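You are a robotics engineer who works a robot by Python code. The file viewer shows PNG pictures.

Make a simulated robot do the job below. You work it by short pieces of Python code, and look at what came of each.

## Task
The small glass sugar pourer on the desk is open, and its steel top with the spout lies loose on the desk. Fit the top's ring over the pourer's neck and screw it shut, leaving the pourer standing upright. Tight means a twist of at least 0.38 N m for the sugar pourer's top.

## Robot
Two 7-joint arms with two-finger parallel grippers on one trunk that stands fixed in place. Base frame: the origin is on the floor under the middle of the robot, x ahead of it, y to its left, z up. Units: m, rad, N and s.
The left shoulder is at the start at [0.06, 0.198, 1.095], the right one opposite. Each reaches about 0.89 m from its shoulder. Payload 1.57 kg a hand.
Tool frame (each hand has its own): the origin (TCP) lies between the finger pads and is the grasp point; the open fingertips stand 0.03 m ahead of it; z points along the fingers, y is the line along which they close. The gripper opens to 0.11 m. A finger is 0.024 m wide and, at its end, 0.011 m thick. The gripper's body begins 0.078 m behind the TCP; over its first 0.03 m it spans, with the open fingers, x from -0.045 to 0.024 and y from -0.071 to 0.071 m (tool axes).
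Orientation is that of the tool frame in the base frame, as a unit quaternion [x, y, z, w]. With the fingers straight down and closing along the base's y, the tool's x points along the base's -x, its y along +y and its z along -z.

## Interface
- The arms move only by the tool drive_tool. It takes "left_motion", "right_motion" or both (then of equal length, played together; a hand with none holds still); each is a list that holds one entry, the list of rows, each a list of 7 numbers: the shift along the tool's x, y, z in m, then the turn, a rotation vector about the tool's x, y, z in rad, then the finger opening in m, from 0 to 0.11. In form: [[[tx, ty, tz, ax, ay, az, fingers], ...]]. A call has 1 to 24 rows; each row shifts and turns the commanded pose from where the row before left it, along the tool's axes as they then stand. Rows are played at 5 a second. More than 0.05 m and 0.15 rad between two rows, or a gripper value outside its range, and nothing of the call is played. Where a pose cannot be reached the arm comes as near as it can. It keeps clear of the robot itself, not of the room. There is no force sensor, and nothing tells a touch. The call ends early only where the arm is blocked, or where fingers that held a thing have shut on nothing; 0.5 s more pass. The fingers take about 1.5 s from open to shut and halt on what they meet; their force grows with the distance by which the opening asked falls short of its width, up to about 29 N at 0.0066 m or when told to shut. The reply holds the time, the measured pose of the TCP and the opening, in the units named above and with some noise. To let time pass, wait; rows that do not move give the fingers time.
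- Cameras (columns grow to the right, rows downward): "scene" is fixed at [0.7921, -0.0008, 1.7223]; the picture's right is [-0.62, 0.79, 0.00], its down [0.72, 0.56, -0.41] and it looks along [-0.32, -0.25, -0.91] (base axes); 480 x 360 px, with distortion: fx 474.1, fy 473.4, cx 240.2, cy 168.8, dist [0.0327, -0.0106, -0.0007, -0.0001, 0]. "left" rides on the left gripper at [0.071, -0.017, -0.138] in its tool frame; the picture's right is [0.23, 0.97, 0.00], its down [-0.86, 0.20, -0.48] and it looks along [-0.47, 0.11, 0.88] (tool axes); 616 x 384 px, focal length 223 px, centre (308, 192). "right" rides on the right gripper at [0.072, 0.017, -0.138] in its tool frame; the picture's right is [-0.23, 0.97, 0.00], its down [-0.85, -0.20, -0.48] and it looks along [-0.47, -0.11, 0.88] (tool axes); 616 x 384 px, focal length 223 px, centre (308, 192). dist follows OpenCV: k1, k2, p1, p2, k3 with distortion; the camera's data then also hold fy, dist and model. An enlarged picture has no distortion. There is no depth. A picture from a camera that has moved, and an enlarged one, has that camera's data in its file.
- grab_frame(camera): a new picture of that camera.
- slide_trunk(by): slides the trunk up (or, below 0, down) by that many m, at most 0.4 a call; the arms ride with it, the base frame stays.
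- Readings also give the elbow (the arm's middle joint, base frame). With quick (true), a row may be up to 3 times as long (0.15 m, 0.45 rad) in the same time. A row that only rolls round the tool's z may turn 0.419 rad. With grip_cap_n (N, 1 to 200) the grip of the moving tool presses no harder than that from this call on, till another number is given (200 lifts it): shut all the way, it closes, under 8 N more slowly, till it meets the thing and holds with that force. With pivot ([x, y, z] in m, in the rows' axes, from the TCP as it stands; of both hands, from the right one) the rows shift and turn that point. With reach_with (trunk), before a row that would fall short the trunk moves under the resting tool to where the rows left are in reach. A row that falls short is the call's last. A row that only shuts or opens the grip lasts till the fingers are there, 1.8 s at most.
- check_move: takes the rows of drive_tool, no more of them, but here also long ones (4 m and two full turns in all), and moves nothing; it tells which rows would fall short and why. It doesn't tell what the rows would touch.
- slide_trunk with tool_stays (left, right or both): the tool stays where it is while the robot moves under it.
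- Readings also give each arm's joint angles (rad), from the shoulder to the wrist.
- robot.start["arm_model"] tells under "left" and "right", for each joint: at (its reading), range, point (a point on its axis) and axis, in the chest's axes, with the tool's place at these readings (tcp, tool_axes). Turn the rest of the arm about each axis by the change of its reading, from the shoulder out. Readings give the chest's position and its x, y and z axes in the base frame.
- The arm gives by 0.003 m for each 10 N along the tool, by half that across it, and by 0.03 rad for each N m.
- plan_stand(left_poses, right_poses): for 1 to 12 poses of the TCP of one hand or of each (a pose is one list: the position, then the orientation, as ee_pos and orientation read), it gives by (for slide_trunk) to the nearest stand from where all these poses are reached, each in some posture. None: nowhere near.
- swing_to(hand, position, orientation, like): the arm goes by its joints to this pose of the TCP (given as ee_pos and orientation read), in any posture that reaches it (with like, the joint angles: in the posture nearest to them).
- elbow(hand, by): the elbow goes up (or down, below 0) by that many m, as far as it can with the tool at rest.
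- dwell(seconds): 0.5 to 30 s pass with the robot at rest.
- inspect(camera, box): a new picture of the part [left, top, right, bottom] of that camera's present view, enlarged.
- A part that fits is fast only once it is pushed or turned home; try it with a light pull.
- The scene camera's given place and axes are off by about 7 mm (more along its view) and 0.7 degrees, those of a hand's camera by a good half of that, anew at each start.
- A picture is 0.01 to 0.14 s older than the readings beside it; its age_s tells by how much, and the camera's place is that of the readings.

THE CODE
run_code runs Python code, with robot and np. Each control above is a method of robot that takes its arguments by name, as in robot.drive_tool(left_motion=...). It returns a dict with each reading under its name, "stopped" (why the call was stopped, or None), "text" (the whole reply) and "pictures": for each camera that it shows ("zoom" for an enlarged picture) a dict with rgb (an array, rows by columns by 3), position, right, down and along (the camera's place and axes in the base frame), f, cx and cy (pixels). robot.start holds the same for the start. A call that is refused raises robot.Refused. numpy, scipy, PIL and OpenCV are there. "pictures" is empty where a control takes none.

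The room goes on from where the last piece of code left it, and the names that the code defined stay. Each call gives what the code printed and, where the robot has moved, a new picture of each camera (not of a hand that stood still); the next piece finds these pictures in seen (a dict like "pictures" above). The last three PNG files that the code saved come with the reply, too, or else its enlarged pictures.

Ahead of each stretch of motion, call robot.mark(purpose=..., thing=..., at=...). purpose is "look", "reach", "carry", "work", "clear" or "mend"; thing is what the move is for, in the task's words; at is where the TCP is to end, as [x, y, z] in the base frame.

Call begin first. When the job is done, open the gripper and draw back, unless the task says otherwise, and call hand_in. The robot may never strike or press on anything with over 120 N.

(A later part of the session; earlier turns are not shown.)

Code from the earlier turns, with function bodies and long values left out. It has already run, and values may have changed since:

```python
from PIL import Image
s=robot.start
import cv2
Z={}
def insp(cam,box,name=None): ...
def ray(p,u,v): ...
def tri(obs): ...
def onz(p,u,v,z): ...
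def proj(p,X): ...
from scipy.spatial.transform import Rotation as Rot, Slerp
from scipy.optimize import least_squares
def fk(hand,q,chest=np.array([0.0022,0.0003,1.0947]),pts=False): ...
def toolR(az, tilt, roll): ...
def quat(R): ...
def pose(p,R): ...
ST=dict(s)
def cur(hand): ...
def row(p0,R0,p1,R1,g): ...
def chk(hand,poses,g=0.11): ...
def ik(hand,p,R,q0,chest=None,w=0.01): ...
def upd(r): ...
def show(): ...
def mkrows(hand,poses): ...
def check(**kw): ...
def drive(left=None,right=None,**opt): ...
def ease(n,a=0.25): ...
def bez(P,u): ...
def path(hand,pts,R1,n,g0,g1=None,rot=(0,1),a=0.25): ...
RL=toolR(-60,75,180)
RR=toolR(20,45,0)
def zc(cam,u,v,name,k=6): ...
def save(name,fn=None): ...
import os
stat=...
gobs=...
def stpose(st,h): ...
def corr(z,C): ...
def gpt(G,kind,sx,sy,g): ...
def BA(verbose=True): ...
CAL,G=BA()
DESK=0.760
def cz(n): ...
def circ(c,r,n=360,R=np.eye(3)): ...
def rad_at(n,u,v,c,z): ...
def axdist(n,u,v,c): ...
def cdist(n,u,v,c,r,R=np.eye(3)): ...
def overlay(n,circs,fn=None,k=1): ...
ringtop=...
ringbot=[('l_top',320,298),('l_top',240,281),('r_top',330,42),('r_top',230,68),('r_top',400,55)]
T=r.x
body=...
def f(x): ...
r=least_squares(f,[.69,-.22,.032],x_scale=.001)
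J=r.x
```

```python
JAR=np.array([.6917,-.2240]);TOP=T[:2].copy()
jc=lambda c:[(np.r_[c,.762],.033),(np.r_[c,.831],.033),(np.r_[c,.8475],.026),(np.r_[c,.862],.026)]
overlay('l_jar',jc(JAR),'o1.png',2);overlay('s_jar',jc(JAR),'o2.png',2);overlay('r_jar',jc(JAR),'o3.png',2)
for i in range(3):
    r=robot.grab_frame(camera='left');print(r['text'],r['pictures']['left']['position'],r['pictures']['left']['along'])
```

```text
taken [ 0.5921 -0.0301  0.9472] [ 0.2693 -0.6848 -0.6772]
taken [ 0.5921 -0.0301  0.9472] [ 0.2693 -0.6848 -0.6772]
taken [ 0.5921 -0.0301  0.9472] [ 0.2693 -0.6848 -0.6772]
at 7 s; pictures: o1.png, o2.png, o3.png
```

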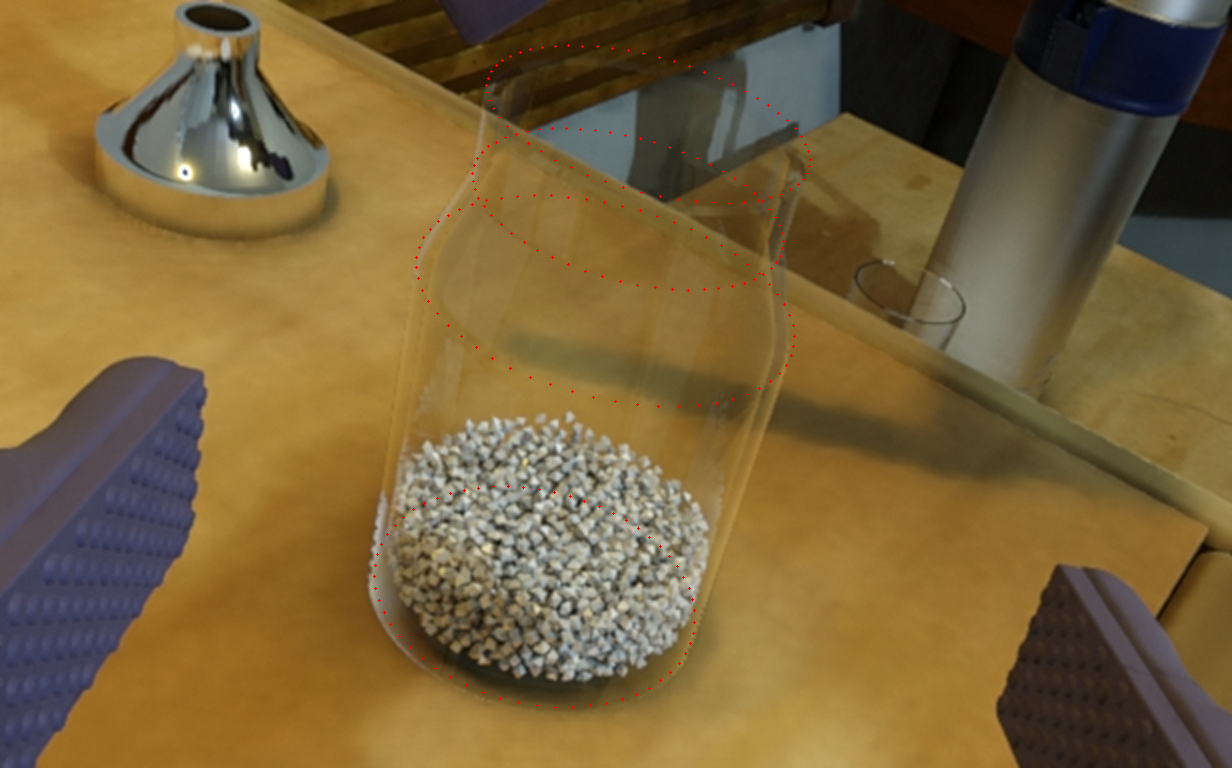

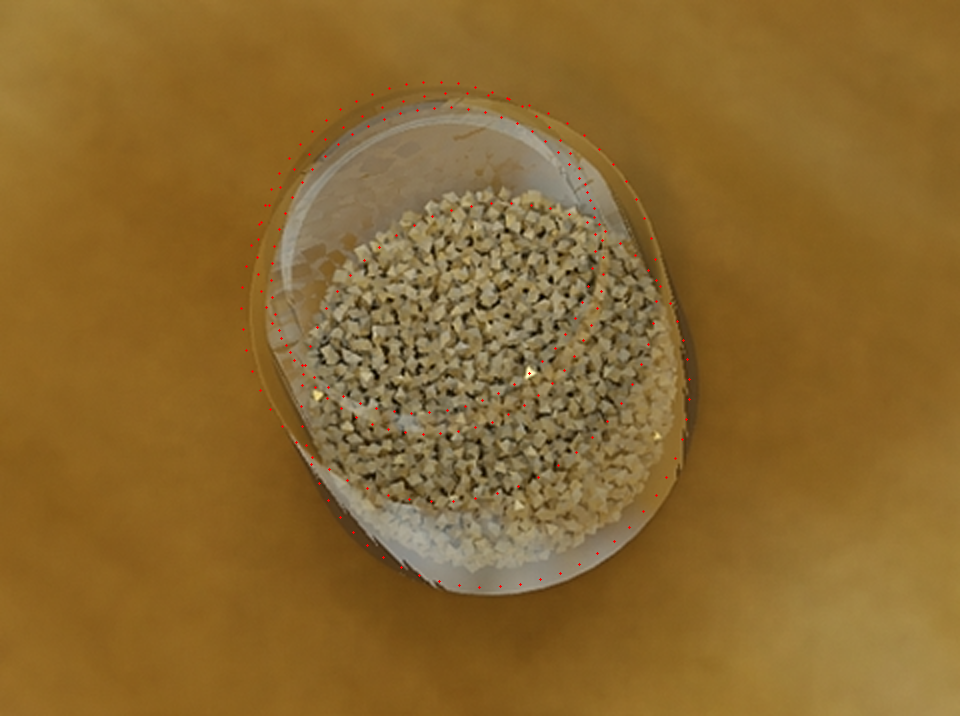

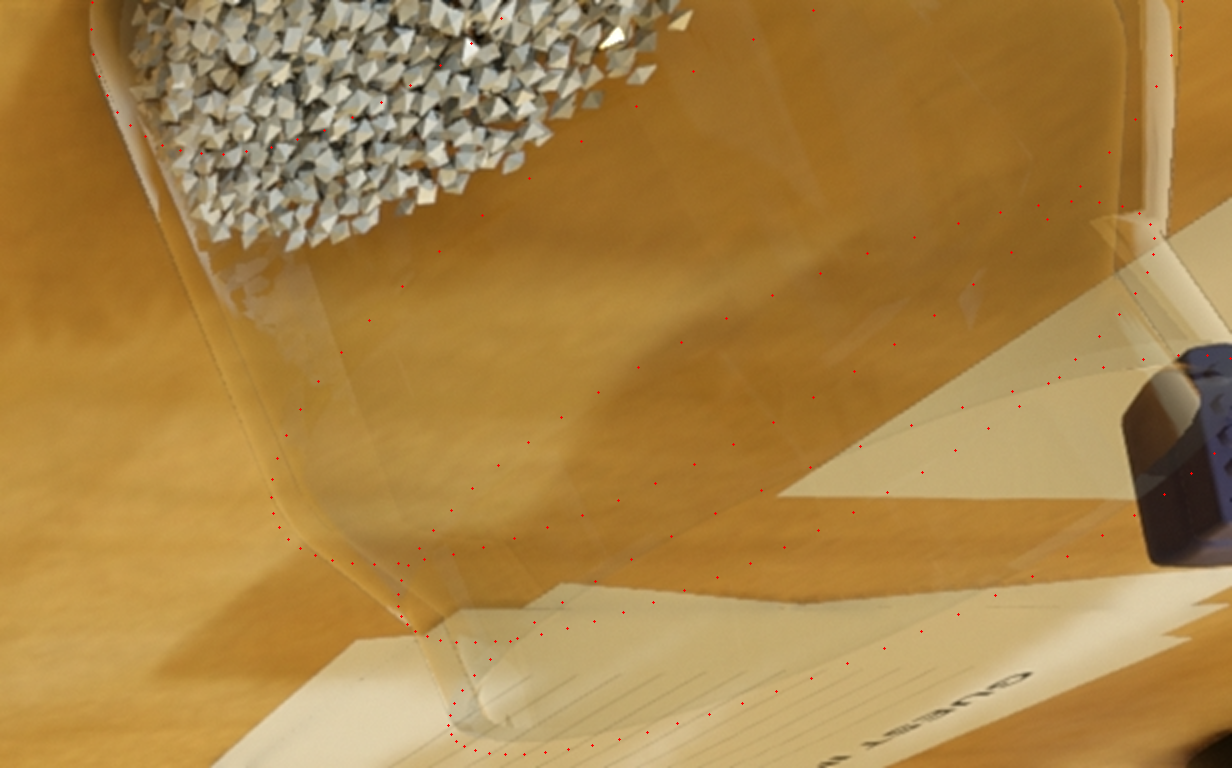

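```python
JAR=np.array([.6916,-.2235]);RIM=0.860
CMD={h:cur(h) for h in('left','right')}
gL=np.r_[JAR,.804]-0.003*RL[:,2]
PL=path('left',[gL],RL,8,0.11,0.09,a=0.35)
robot.mark(purpose='reach',thing='sugar pourer',at=[float(x) for x in gL])
if check(left=PL):
    drive(left=PL);show()
    if np.linalg.norm(cur('left')[0]-gL)<0.003:
        drive(left=[(gL,RL,0.0)],grip_cap_n=29);show()
```

```text
left_motion 8 0.020479530228480158 0.0007530697927479865
every row is in reach
t 8.9 stopped None chest [0.0028, -0.0019, 1.0242]
left [ 0.6921 -0.2197  0.8045] dpos [ 0.0019  0.0013 -0.0003] drot [0.0082 0.0002 0.0025] grip 0.0903 q [-0.304, 1.347, -0.033, 1.176, 1.997, 0.63, 0.483] elbow [0.3512, 0.1239, 1.0893]
right [ 0.7667 -0.3261  0.8679] dpos [0.0004 0.0001 0.0005] drot [0. 0. 0.] grip 0.0971 q [0.684, 0.918, 0.693, 1.189, -0.607, 0.492, -0.461] elbow [0.2781, -0.3949, 1.1279]
t 10.2 stopped None chest [0.0026, -0.0019, 1.0242]
left [ 0.692  -0.22    0.8046] dpos [ 0.0018  0.001  -0.0002] drot [ 0.0002 -0.0017  0.0004] grip 0.0658 q [-0.302, 1.349, -0.03, 1.173, 1.997, 0.635, 0.483] elbow [0.3543, 0.1254, 1.086]
right [ 0.7667 -0.3261  0.8679] dpos [0.0004 0.0001 0.0005] drot [0. 0. 0.] grip 0.0971 q [0.682, 0.918, 0.693, 1.187, -0.607, 0.492, -0.463] elbow [0.2781, -0.3949, 1.1279]
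at 10 s; pictures: scene, left
```

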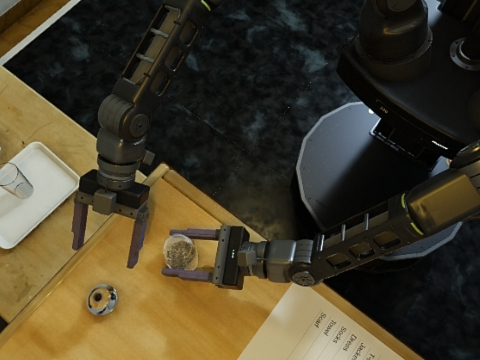

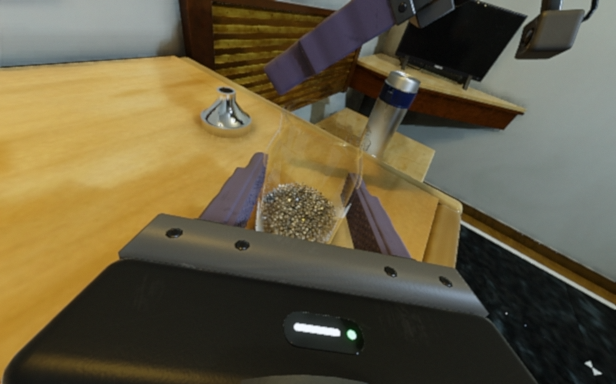

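```python
d=np.array([-.036,.002,0])
hd=np.array([np.cos(np.radians(20)),np.sin(np.radians(20))])
gR=np.r_[TOP-0.0125*hd,.7917]
p0=CMD['left'][0]
PL=path('left',[p0+[0,0,.005],p0+d+[0,0,.005],p0+d],RL,7,0.0,a=0.35);PL+=[PL[-1]]*3
PR=path('right',[gR+[0,0,.03]-np.r_[.015*hd,0],gR+[0,0,.004]],RR,10,0.095,0.08,a=0.35)
robot.mark(purpose='reach',thing="pourer's steel top (left hand draws the pourer into reach)",at=[float(x) for x in gR])
if check(left=PL,right=PR):
    drive(left=PL,right=PR);show()
    def zp(cam,X,name,k=6):
        p=robot.grab_frame(camera=cam)['pictures'][cam];p['cam']=cam
        u,v=proj(corr(p,CAL),X)[0];return zc(cam,u,v,name,k)
    tc=lambda c,z=DESK:[(np.r_[c,z],.0293),(np.r_[c,z+.012],.0293),(np.r_[c,z+.044],.0098)]
    zp('right',np.r_[TOP,.775],'r2',3);zp('left',np.r_[TOP,.775],'l3',5);zp('scene',np.r_[TOP,.78],'s3',5)
    for i,n in enumerate(('r2','l3','s3')): overlay(n,tc(TOP),f'o{i+1}.png',1.5)
```

```text
left_motion 10 0.01149303928765001 0.0
right_motion 10 0.019572587342919962 0.0008696167488268922
every row is in reach
t 13.1 stopped None chest [0.0023, -0.001, 1.0253]
left [ 0.6554 -0.2179  0.8042] dpos [ 0.0012  0.0011 -0.0006] drot [0.0039 0.0008 0.0049] grip 0.0658 q [-0.323, 1.267, -0.035, 1.375, 2.152, 0.686, 0.307] elbow [0.3512, 0.1284, 1.1115]
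right [ 0.8387 -0.2956  0.7966] dpos [ 0.0007 -0.0006  0.0009] drot [-0.002   0.0059  0.0051] grip 0.081 q [0.45, 1.333, 0.689, 0.574, -0.609, 0.639, -0.62] elbow [0.3436, -0.32, 1.0293]
at 13 s; pictures: scene, right, left, o1.png, o2.png, o3.png
```

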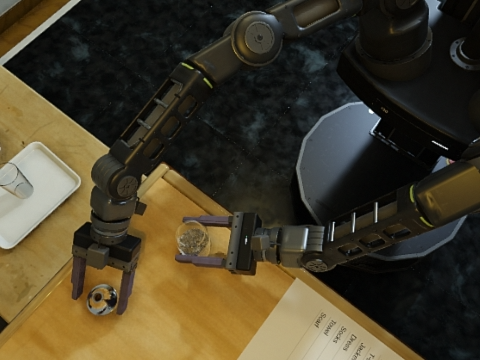

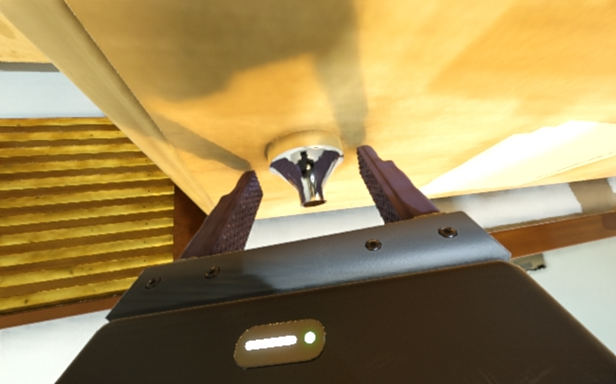

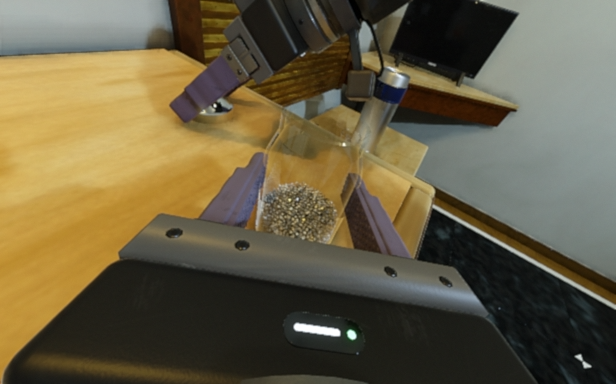

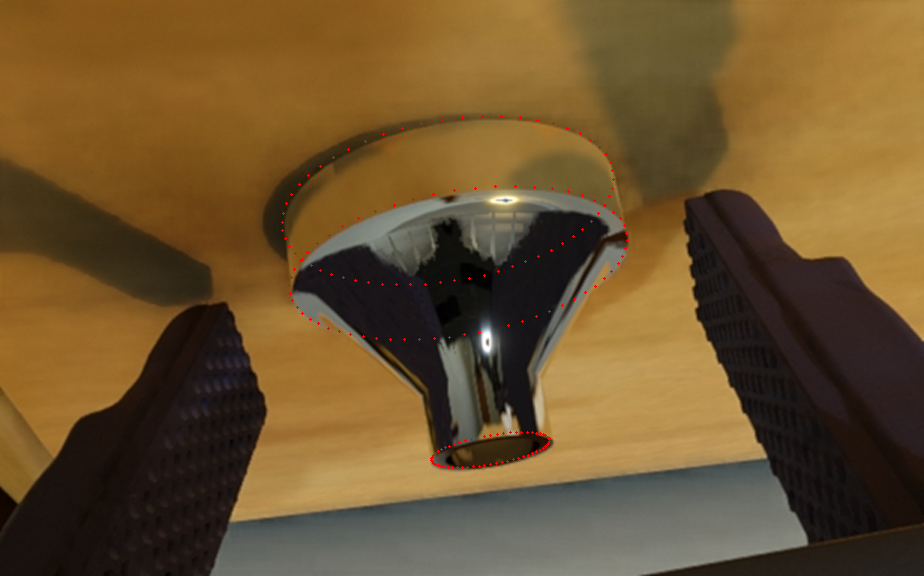

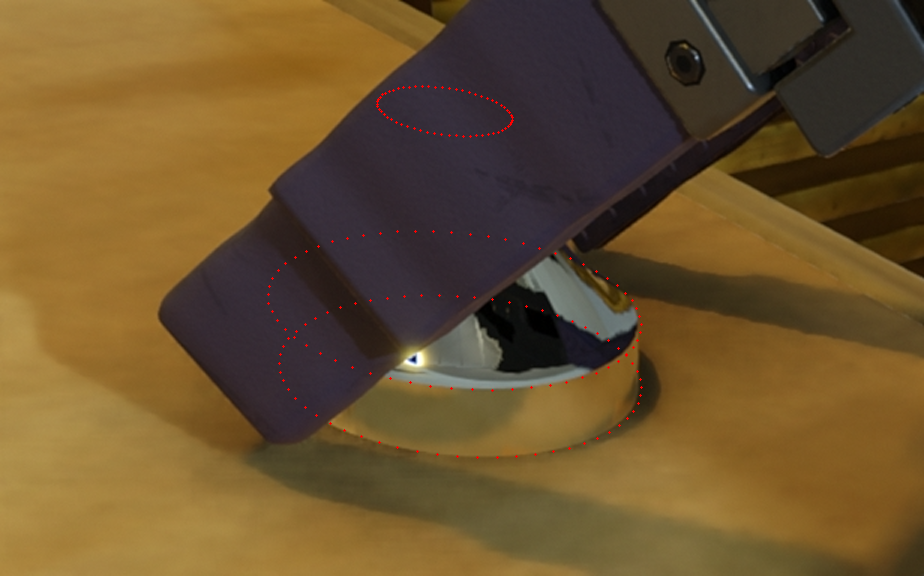

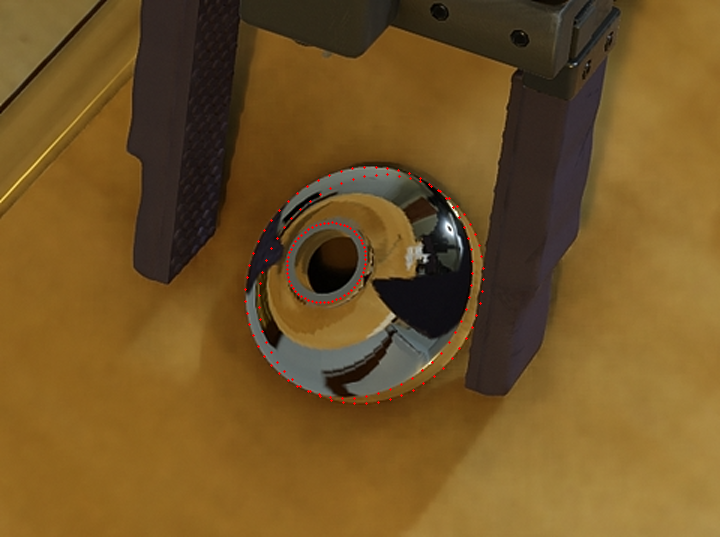

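```python
p1=CMD['right'][0]+np.array([-.0007,.0006,-.0052])
drive(right=[(CMD['right'][0]*.3+p1*.7,RR,0.074),(p1,RR,0.070),(p1,RR,0.0)],grip_cap_n=20);show()
zp('right',np.r_[TOP,.775],'r4',4);zp('left',np.r_[TOP,.775],'l4',5);zp('scene',np.r_[TOP,.78],'s4',5)
for i,n in enumerate(('r4','l4','s4')): overlay(n,tc(TOP),f'o{i+1}.png',1.5)
```

```text
t 15.0 stopped None chest [0.0024, -0.001, 1.0253]
left [ 0.6554 -0.2178  0.8041] dpos [ 0.0012  0.0012 -0.0007] drot [ 0.003  -0.      0.0016] grip 0.0658 q [-0.323, 1.267, -0.035, 1.375, 2.154, 0.686, 0.307] elbow [0.3512, 0.1284, 1.1115]
right [ 0.8381 -0.2943  0.7893] dpos [ 0.0008  0.0001 -0.0012] drot [0.0075 0.0031 0.0045] grip 0.0568 q [0.454, 1.347, 0.698, 0.565, -0.6, 0.635, -0.635] elbow [0.3475, -0.319, 1.0239]
at 15 s; pictures: scene, right, o1.png, o2.png, o3.png
```

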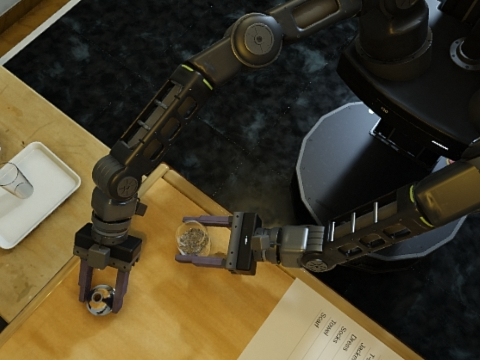

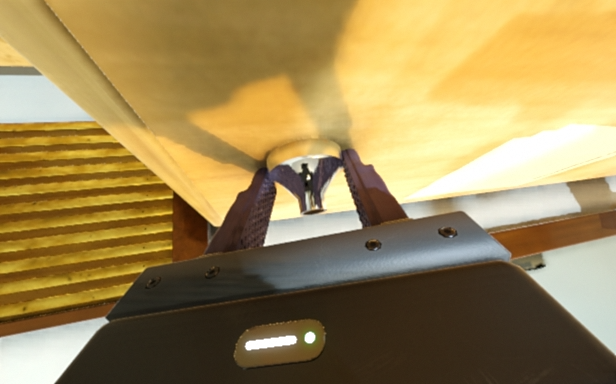

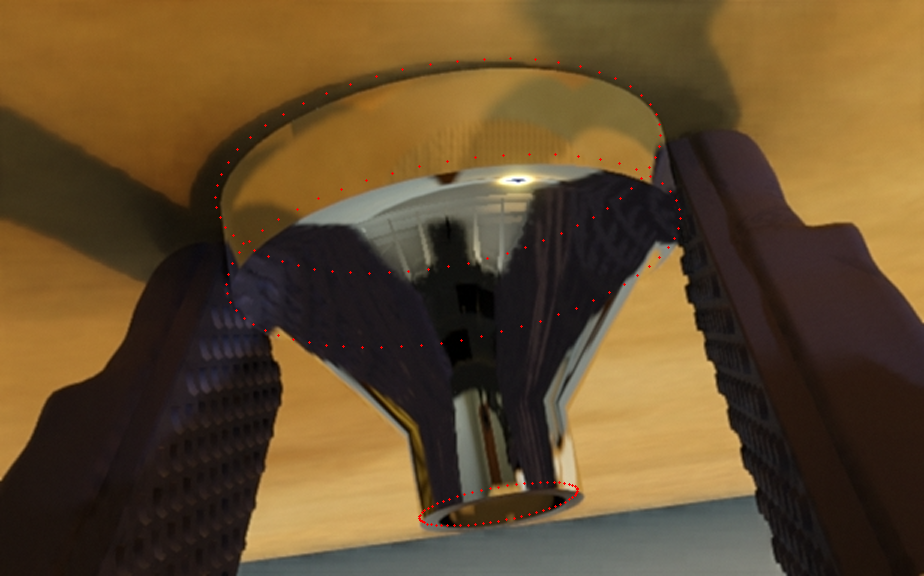

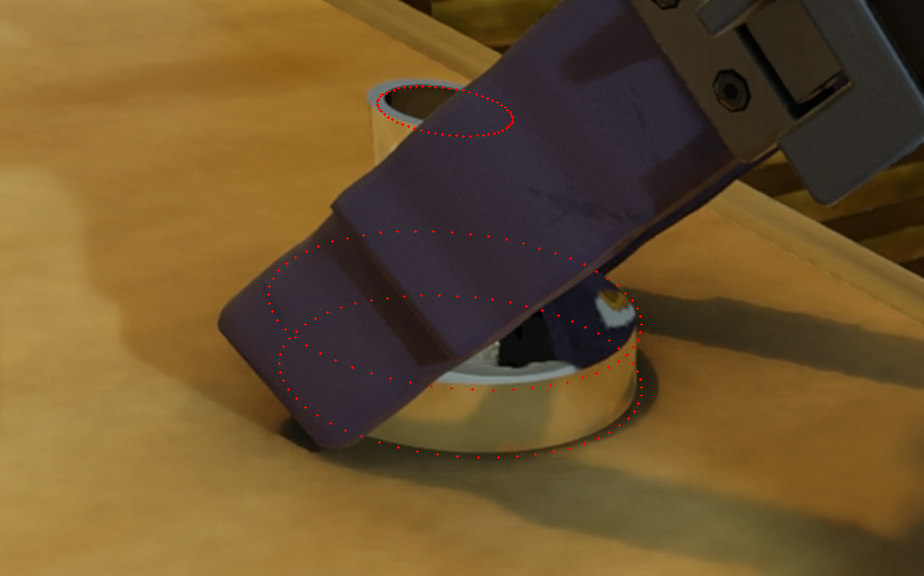

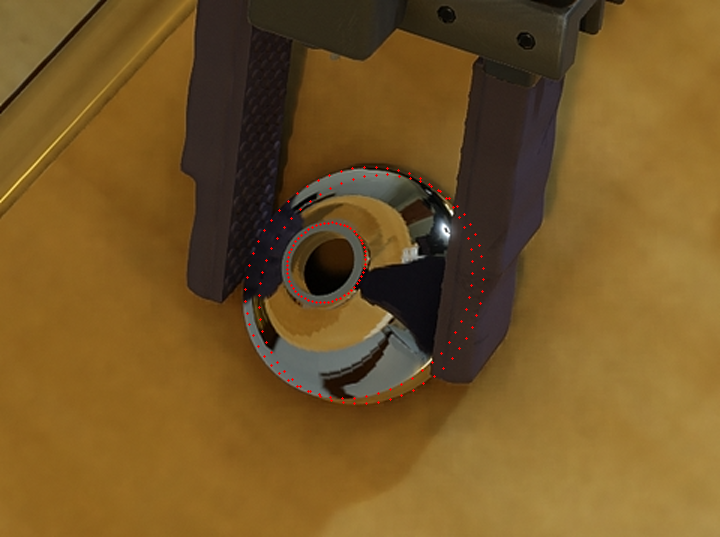

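```python
pR,RRm=cur('right')
top_in_tool=RRm.T@(np.r_[TOP+[.0004,0],DESK+.0005]-pR)
pL,RLm=cur('left');JAR=(pL+0.003*RLm[:,2])[:2];print(JAR)
tgt=np.r_[JAR,RIM+.008]-RR@top_in_tool
p0=CMD['right'][0]
PR=path('right',[p0+[0,0,.12],p0*.6+tgt*.4+[0,0,.11],tgt+[0,0,.04],tgt],RR,16,0.0,a=0.3)
for p,_,_ in PR: print(p)
robot.mark(purpose='carry',thing="pourer's steel top",at=[float(x) for x in tgt-[0,0,.012]])
if check(right=PR):
    drive(right=PR);show()
    pR,RRm=cur('right');cb=pR+RRm@top_in_tool;print(cb)
    zp('right',cb+[0,0,.005],'r5',3);zp('left',cb+[0,0,.008],'l5',2.4);zp('scene',cb,'s5',5)
    jc=lambda c:[(np.r_[c,.831],.033),(np.r_[c,.8475],.0255),(np.r_[c,RIM],.0255)]
    for i,n in enumerate(('r5','l5','s5')): overlay(n,tc(cb[:2],cb[2])+jc(JAR),f'o{i+1}.png',2)
```

```text
[ 0.6569 -0.2203]
[ 0.8372 -0.2944  0.7949]
[ 0.8366 -0.2942  0.8076]
[ 0.8341 -0.2933  0.8271]
[ 0.8276 -0.2909  0.8509]
[ 0.8146 -0.2861  0.876 ]
[ 0.7958 -0.2792  0.8966]
[ 0.7733 -0.2709  0.9114]
[ 0.7482 -0.2617  0.9209]
[ 0.7223 -0.2521  0.9257]
[ 0.6972 -0.2429  0.9262]
[ 0.6748 -0.2346  0.9226]
[ 0.6581 -0.2285  0.916 ]
[ 0.6492 -0.2253  0.9087]
[ 0.6457 -0.2239  0.9025]
[ 0.6448 -0.2236  0.8983]
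[ 0.6447 -0.2236  0.8968]
right_motion 16 0.028693761265976676 0.0
every row is in reach
t 19.2 stopped None chest [0.0016, -0.0011, 1.0242]
left [ 0.6554 -0.2178  0.8042] dpos [ 0.0012  0.0012 -0.0006] drot [ 0.003  -0.      0.0016] grip 0.0658 q [-0.323, 1.265, -0.035, 1.375, 2.15, 0.684, 0.309] elbow [0.3487, 0.1294, 1.1121]
right [ 0.6458 -0.224   0.8966] dpos [ 0.0011 -0.0004 -0.0002] drot [0.0024 0.0067 0.0048] grip 0.0571 q [0.579, 0.449, 0.511, 1.897, -0.686, 0.159, -0.033] elbow [0.2049, -0.3568, 1.2503]
[ 0.6577 -0.2206  0.8677]
at 19 s; pictures: scene, right, o1.png, o2.png, o3.png
```

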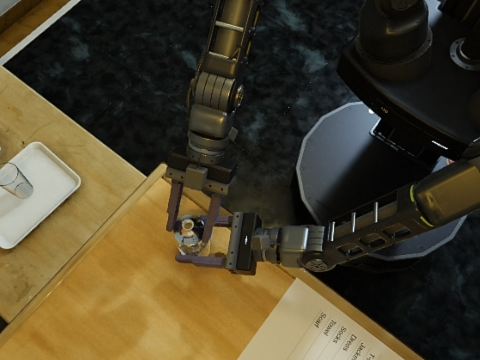

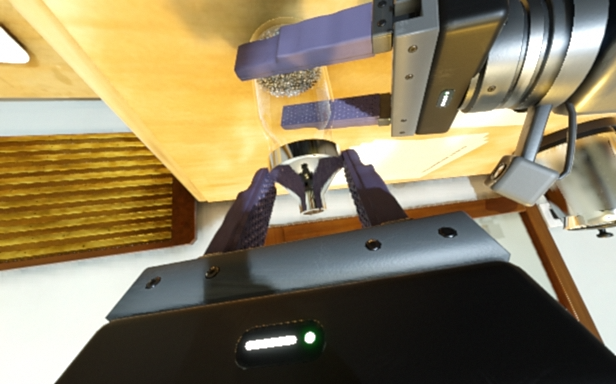

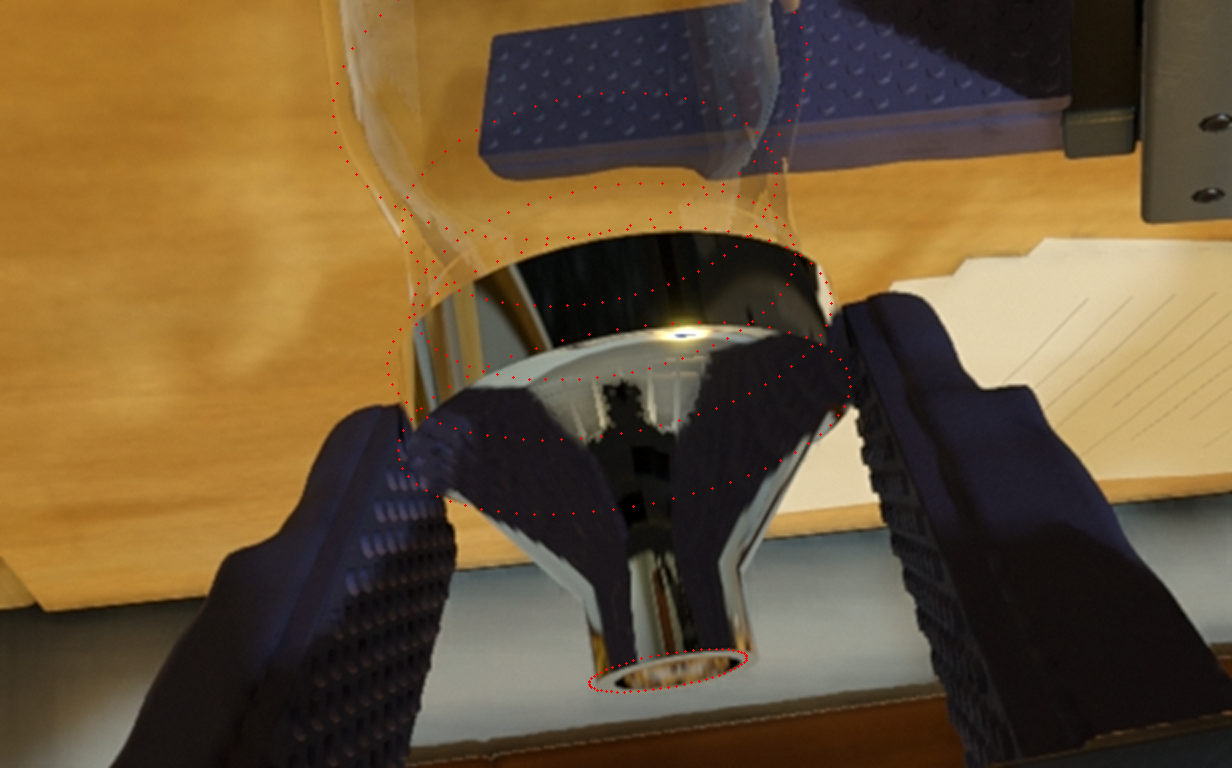

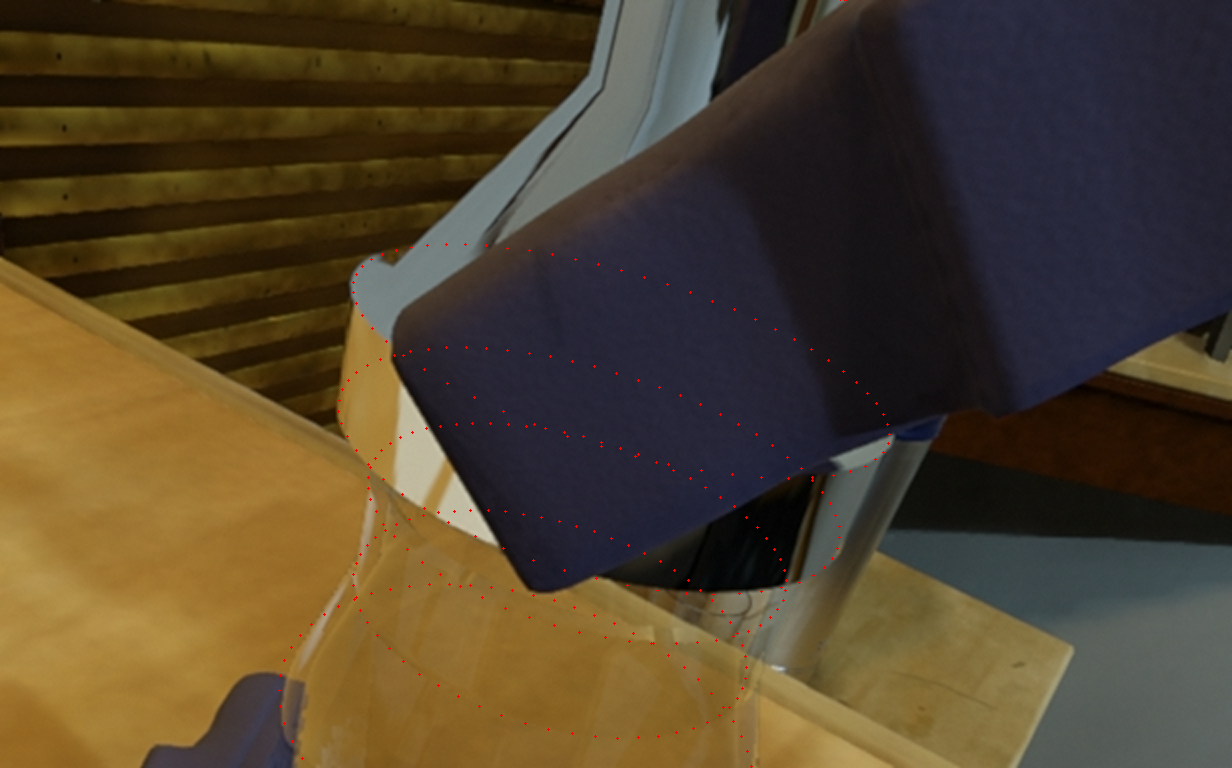

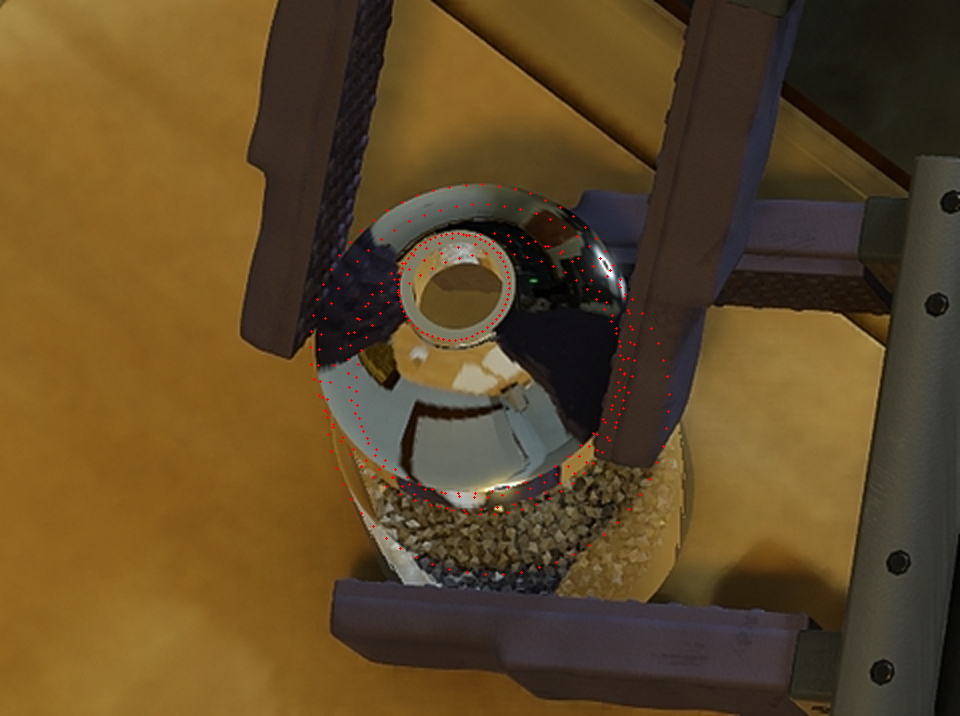

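```python
zp('right',np.r_[JAR,.857],'r6',6);zp('left',np.r_[JAR,.857],'l6',3.6)
for i,n in enumerate(('r6','l6')):
    im=cv2.resize(Z[n]['rgb'],None,fx=2,fy=2,interpolation=cv2.INTER_CUBIC)
    lab=cv2.cvtColor(im,cv2.COLOR_RGB2LAB);lab[...,0]=cv2.createCLAHE(3,(6,6)).apply(lab[...,0])
    Image.fromarray(cv2.cvtColor(lab,cv2.COLOR_LAB2RGB)).save(f'o{i+1}.png')
```

```text
at 19 s; pictures: o1.png, o2.png
```

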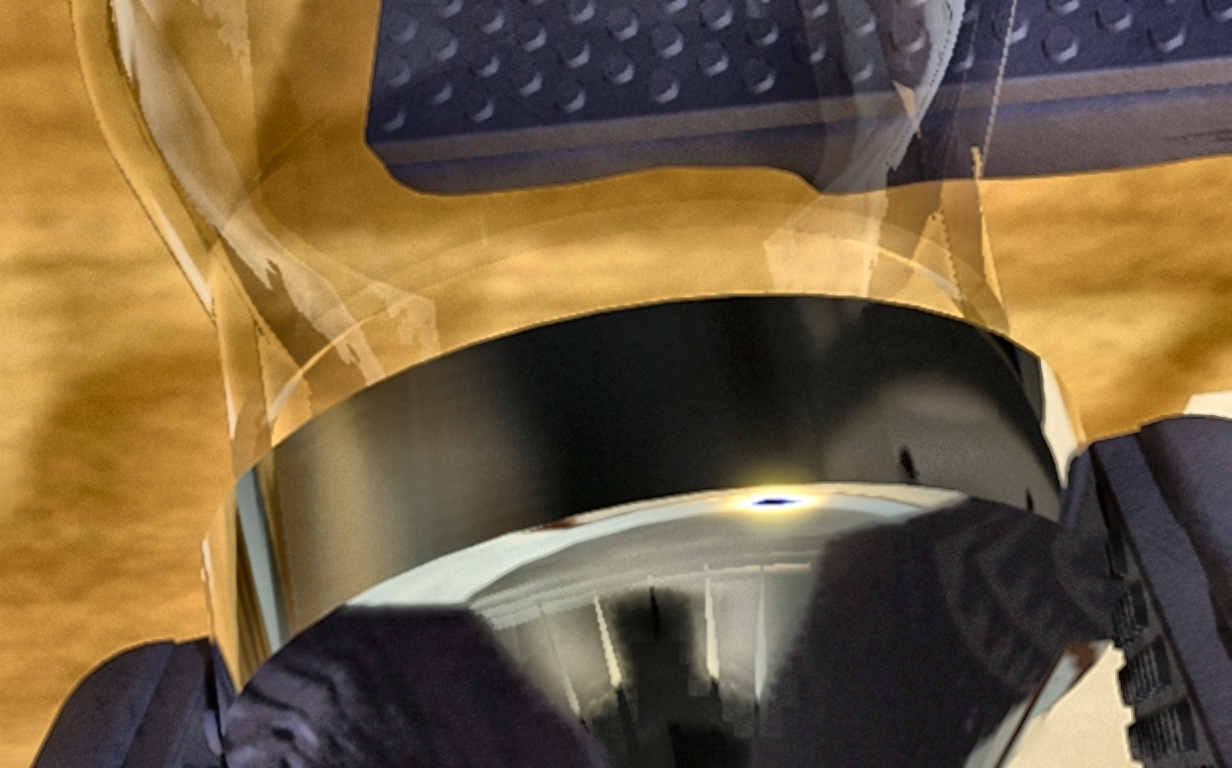

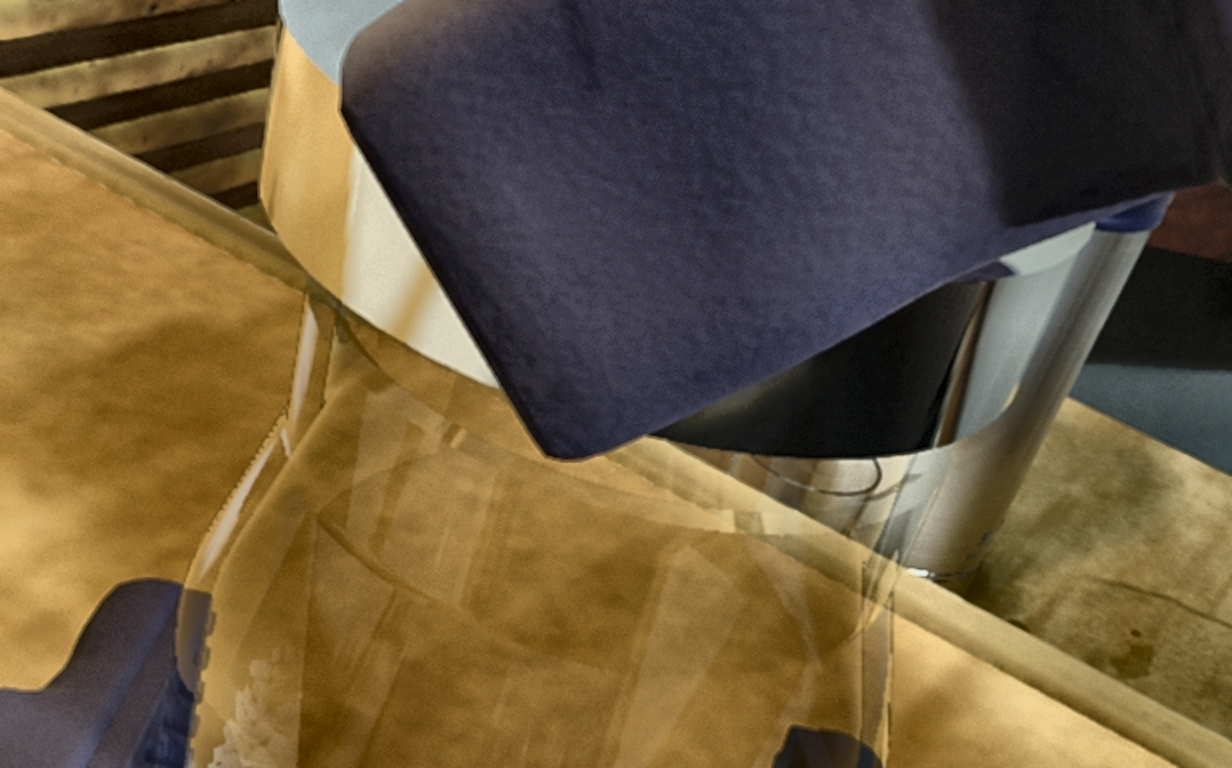

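```python
def fitcyl(pts,x0):
    r=least_squares(lambda x:[axdist(n,u/2,v/2,x[:2])[0]-x[2] for n,u,v in pts],x0,x_scale=.001)
    print(r.x,np.round(r.fun*1000,2),[round(axdist(n,u/2,v/2,r.x[:2])[1],4) for n,u,v in pts]);return r.x
N=fitcyl([('r6',218,335),('r6',231,450),('r6',983,220),('r6',1006,318),('l6',303,305),('l6',289,400),('l6',922,470),('l6',897,555)],[*JAR,.0255])
K=fitcyl([('r6',203,580),('r6',211,635),('r6',1082,425),('l6',260,185),('l6',277,40),('l6',1030,365),('l6',1088,238)],[*JAR,.0293])
print('offset',K[:2]-N[:2])
for n,u,v in [('r6',600,315),('r6',800,294),('r6',360,392),('l6',800,457),('l6',430,359)]:
    print('ring bottom z',least_squares(lambda z:rad_at(n,u/2,v/2,K[:2],z[0])-K[2],[.872]).x)
for n,u,v in [('r6',700,199),('r6',480,236),('l6',720,530),('l6',440,440)]:
    print('rim z',least_squares(lambda z:rad_at(n,u/2,v/2,N[:2],z[0])-N[2],[.865]).x)
print('spout',tri([(cz('s5'),457/2,287/2),(cz('r5'),672/2,671/2)]))
```

```text
[ 0.6566 -0.2201  0.0257] [ 0.17  0.26  0.29  0.35 -0.23 -0.24 -0.81  0.2 ] [np.float64(0.8511), np.float64(0.8596), np.float64(0.8526), np.float64(0.86), np.float64(0.8584), np.float64(0.8503), np.float64(0.8602), np.float64(0.8529)]
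[ 0.6571 -0.2197  0.0291] [ 0.01 -0.08 -0.1   0.01  0.06  0.16 -0.07] [np.float64(0.8688), np.float64(0.8727), np.float64(0.8688), np.float64(0.8673), np.float64(0.8773), np.float64(0.871), np.float64(0.8803)]
offset [0.0005 0.0004]
ring bottom z [0.8689]
ring bottom z [0.8686]
ring bottom z [0.8687]
ring bottom z [0.8685]
ring bottom z [0.868]
rim z [0.8604]
rim z [0.8603]
rim z [0.8606]
rim z [0.8608]
spout (array([ 0.6574, -0.22  ,  0.9118]), [0.0001, 0.0001])
at 19 s; pictures: none, as the robot has not moved
```

```python
JAR=N[:2].copy();RIM=.8604
pR,RRm=cur('right');top_in_tool=RRm.T@(np.r_[K[:2],.8686]-pR)
p0=CMD['right'][0];dxy=np.array([-.0005,-.0004,0])
PR=path('right',[p0+dxy+[0,0,-.003],p0+dxy+[0,0,-.006],p0+dxy+[0,0,-.0125]],RR,6,0.0,a=0.4)
drive(right=PR);show()
tc=lambda c,z=DESK:[(np.r_[c,z],.0292),(np.r_[c,z+.012],.0292),(np.r_[c,z+.0436],.0098)]
jc=lambda c:[(np.r_[c,.831],.033),(np.r_[c,.849],.0257)]
def look(tag,cb):
    zp('right',np.r_[JAR,.868],'r'+tag,3.5);zp('left',np.r_[JAR,.866],'l'+tag,2.6);zp('scene',np.r_[JAR,.868],'s'+tag,6)
    for i,n in enumerate('rls'): overlay(n+tag,tc(cb[:2],cb[2])+jc(JAR),f'o{i+1}.png',2)
pR,RRm=cur('right');cb=pR+RRm@top_in_tool;print(cb);look('7',cb)
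```

```text
t 20.6 stopped None chest [0.0015, -0.0011, 1.0242]
left [ 0.6553 -0.2178  0.804 ] dpos [ 0.0011  0.0012 -0.0008] drot [ 0.0043 -0.0008  0.0027] grip 0.0658 q [-0.323, 1.267, -0.035, 1.375, 2.152, 0.684, 0.309] elbow [0.3487, 0.1294, 1.1121]
right [ 0.6471 -0.2234  0.8863] dpos [0.0029 0.0006 0.002 ] drot [0.0013 0.0065 0.0022] grip 0.0572 q [0.55, 0.464, 0.466, 1.902, -0.702, 0.127, -0.021] elbow [0.2107, -0.3571, 1.2466]
[ 0.6584 -0.2191  0.8583]
at 21 s; pictures: scene, right, o1.png, o2.png, o3.png
```

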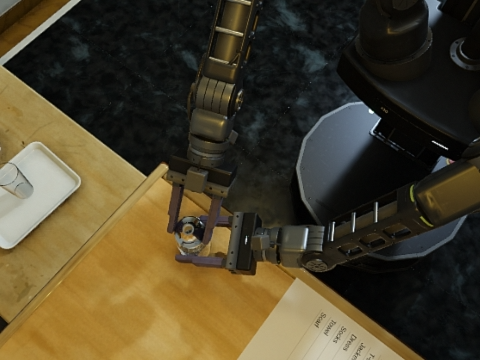

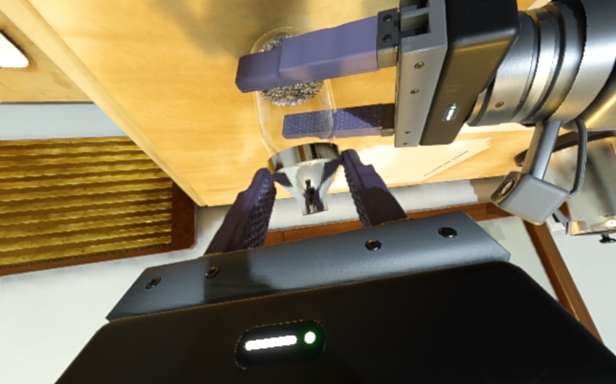

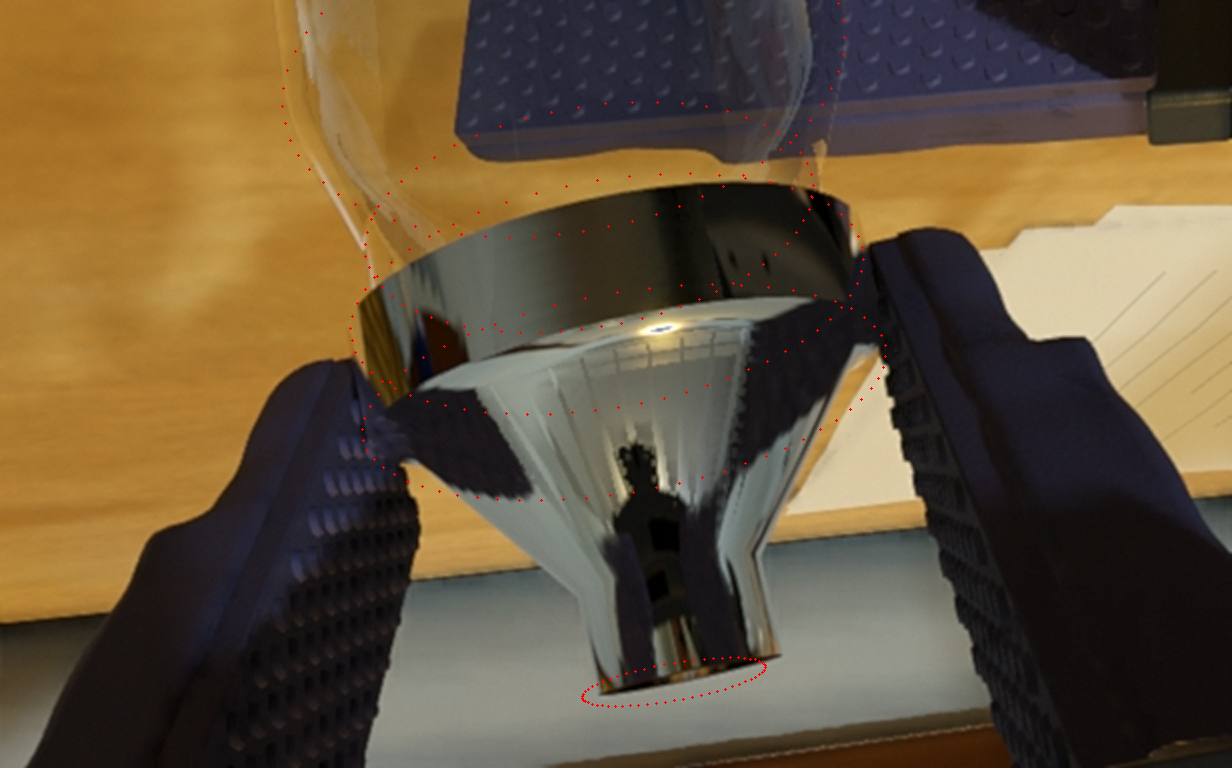

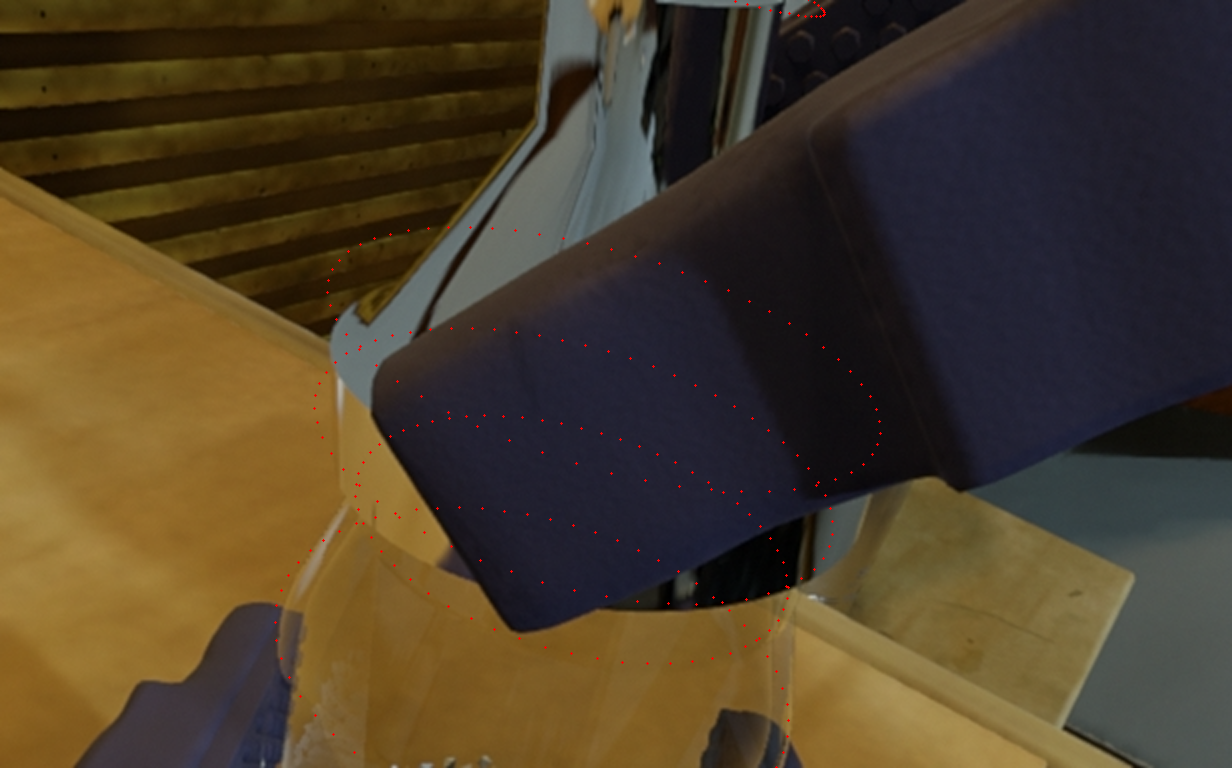

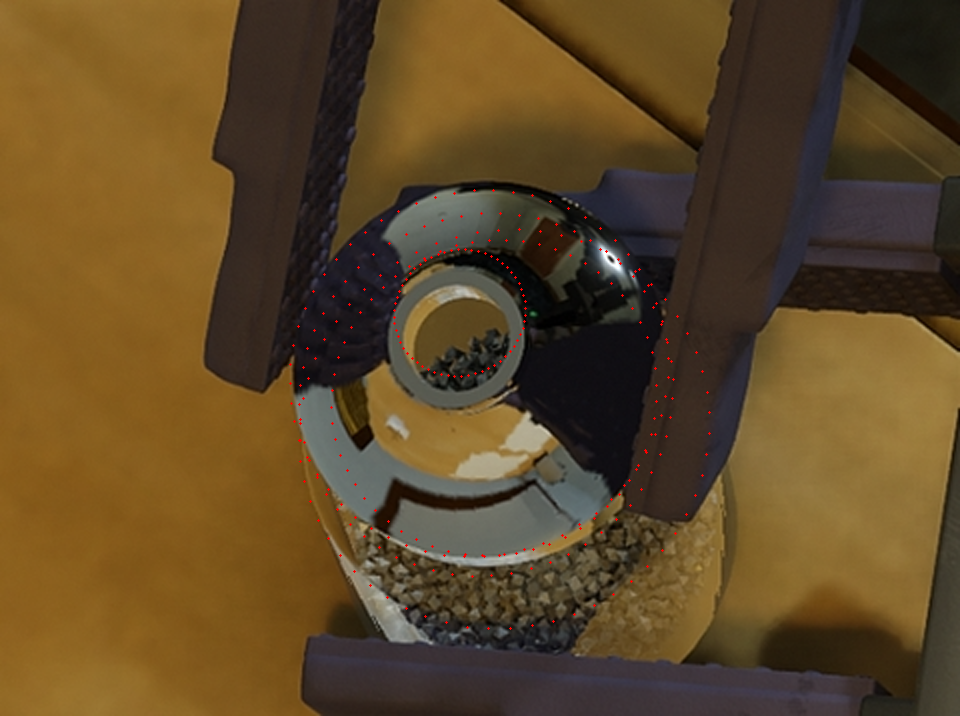

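```python
def fittop(pts,c0):
    H={'b':(0,.0292),'t':(.012,.0292),'s':(.0436,.0099)}
    def f(x):
        R=Rot.from_rotvec([x[3],x[4],0]).as_matrix();out=[]
        for n,k,u,v in pts:
            if k=='c':
                z=cz(n);P=x[:3]+R[:,2]*.0436;out+=list((proj(z,P)[0]-[u/2,v/2])*((P-z['position'])@z['along'])/z['f'])
            else: out.append(cdist(n,u/2,v/2,x[:3]+R[:,2]*H[k][0],H[k][1],R))
        return np.array(out)*1000
    def jac(x):
        return np.stack([(f(x+e)-f(x-e))/(2*np.linalg.norm(e)) for e in np.diag([5e-5]*3+[1e-3]*2)],1)
    r=least_squares(f,np.r_[c0,0,0],jac=jac,x_scale=[.001]*3+[.03]*2)
    print('centre',r.x[:3],'off',r.x[:2]-JAR,'tilt deg',np.degrees(r.x[3:]),np.round(r.fun,2));return r.x
X=fittop([('s7','c',457,337),('r7','c',690,674),('r7','b',720,182),('r7','b',500,224),('r7','b',380,286),('r7','b',840,200),('r7','t',760,297),('r7','t',480,362),
('l7','b',680,611),('l7','b',820,574),('l7','b',420,559),('l7','t',331,350),('s7','t',470,565),('s7','t',294,380),('s7','t',470,185)],cb)
```

```text
centre [ 0.6565 -0.2197  0.8574] off [-0.0001  0.0004] tilt deg [-4.2017  6.4608] [ 0.53  0.49 -0.09  0.06 -0.01  0.04  0.15 -0.22 -0.14  0.4  -0.12 -0.24
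 -0.13  0.33 -0.66 -0.1  -0.01]
at 21 s; pictures: none, as the robot has not moved
```

```python
def about(p,R,piv,rv,shift=np.zeros(3)):
    M=Rot.from_rotvec(rv).as_matrix();return piv+M@(p-piv)+shift,M@R
p0,R0=CMD['right'];off=cur('right')[0]-p0
piv=np.r_[JAR,RIM]-off;sh=np.array([-.0015,-.0011,0]);rv=-np.r_[X[3:],0]
PR=[(*about(p0,R0,piv,rv*a,sh*b),0.0) for a,b in [(0.0,.5),(.15,.9),(.45,1),(.8,1),(1,1)]]
robot.mark(purpose='mend',thing="pourer's steel top, tipped on the rim",at=[float(x) for x in PR[-1][0]])
drive(right=PR);show();look('8',np.r_[JAR,.856])
```

```text
t 22.1 stopped None chest [0.0015, -0.0011, 1.0242]
left [ 0.6552 -0.2178  0.8043] dpos [ 0.001   0.0012 -0.0005] drot [ 0.0057 -0.0016  0.0037] grip 0.0658 q [-0.325, 1.265, -0.035, 1.377, 2.154, 0.686, 0.304] elbow [0.3487, 0.1294, 1.1121]
right [ 0.6412 -0.227   0.8838] dpos [ 0.0013 -0.0001  0.0011] drot [-0.0004  0.0064  0.0051] grip 0.0562 q [0.677, 0.476, 0.532, 1.984, -0.709, -0.066, -0.063] elbow [0.2, -0.3748, 1.2381]
at 22 s; pictures: scene, right, o1.png, o2.png, o3.png
```

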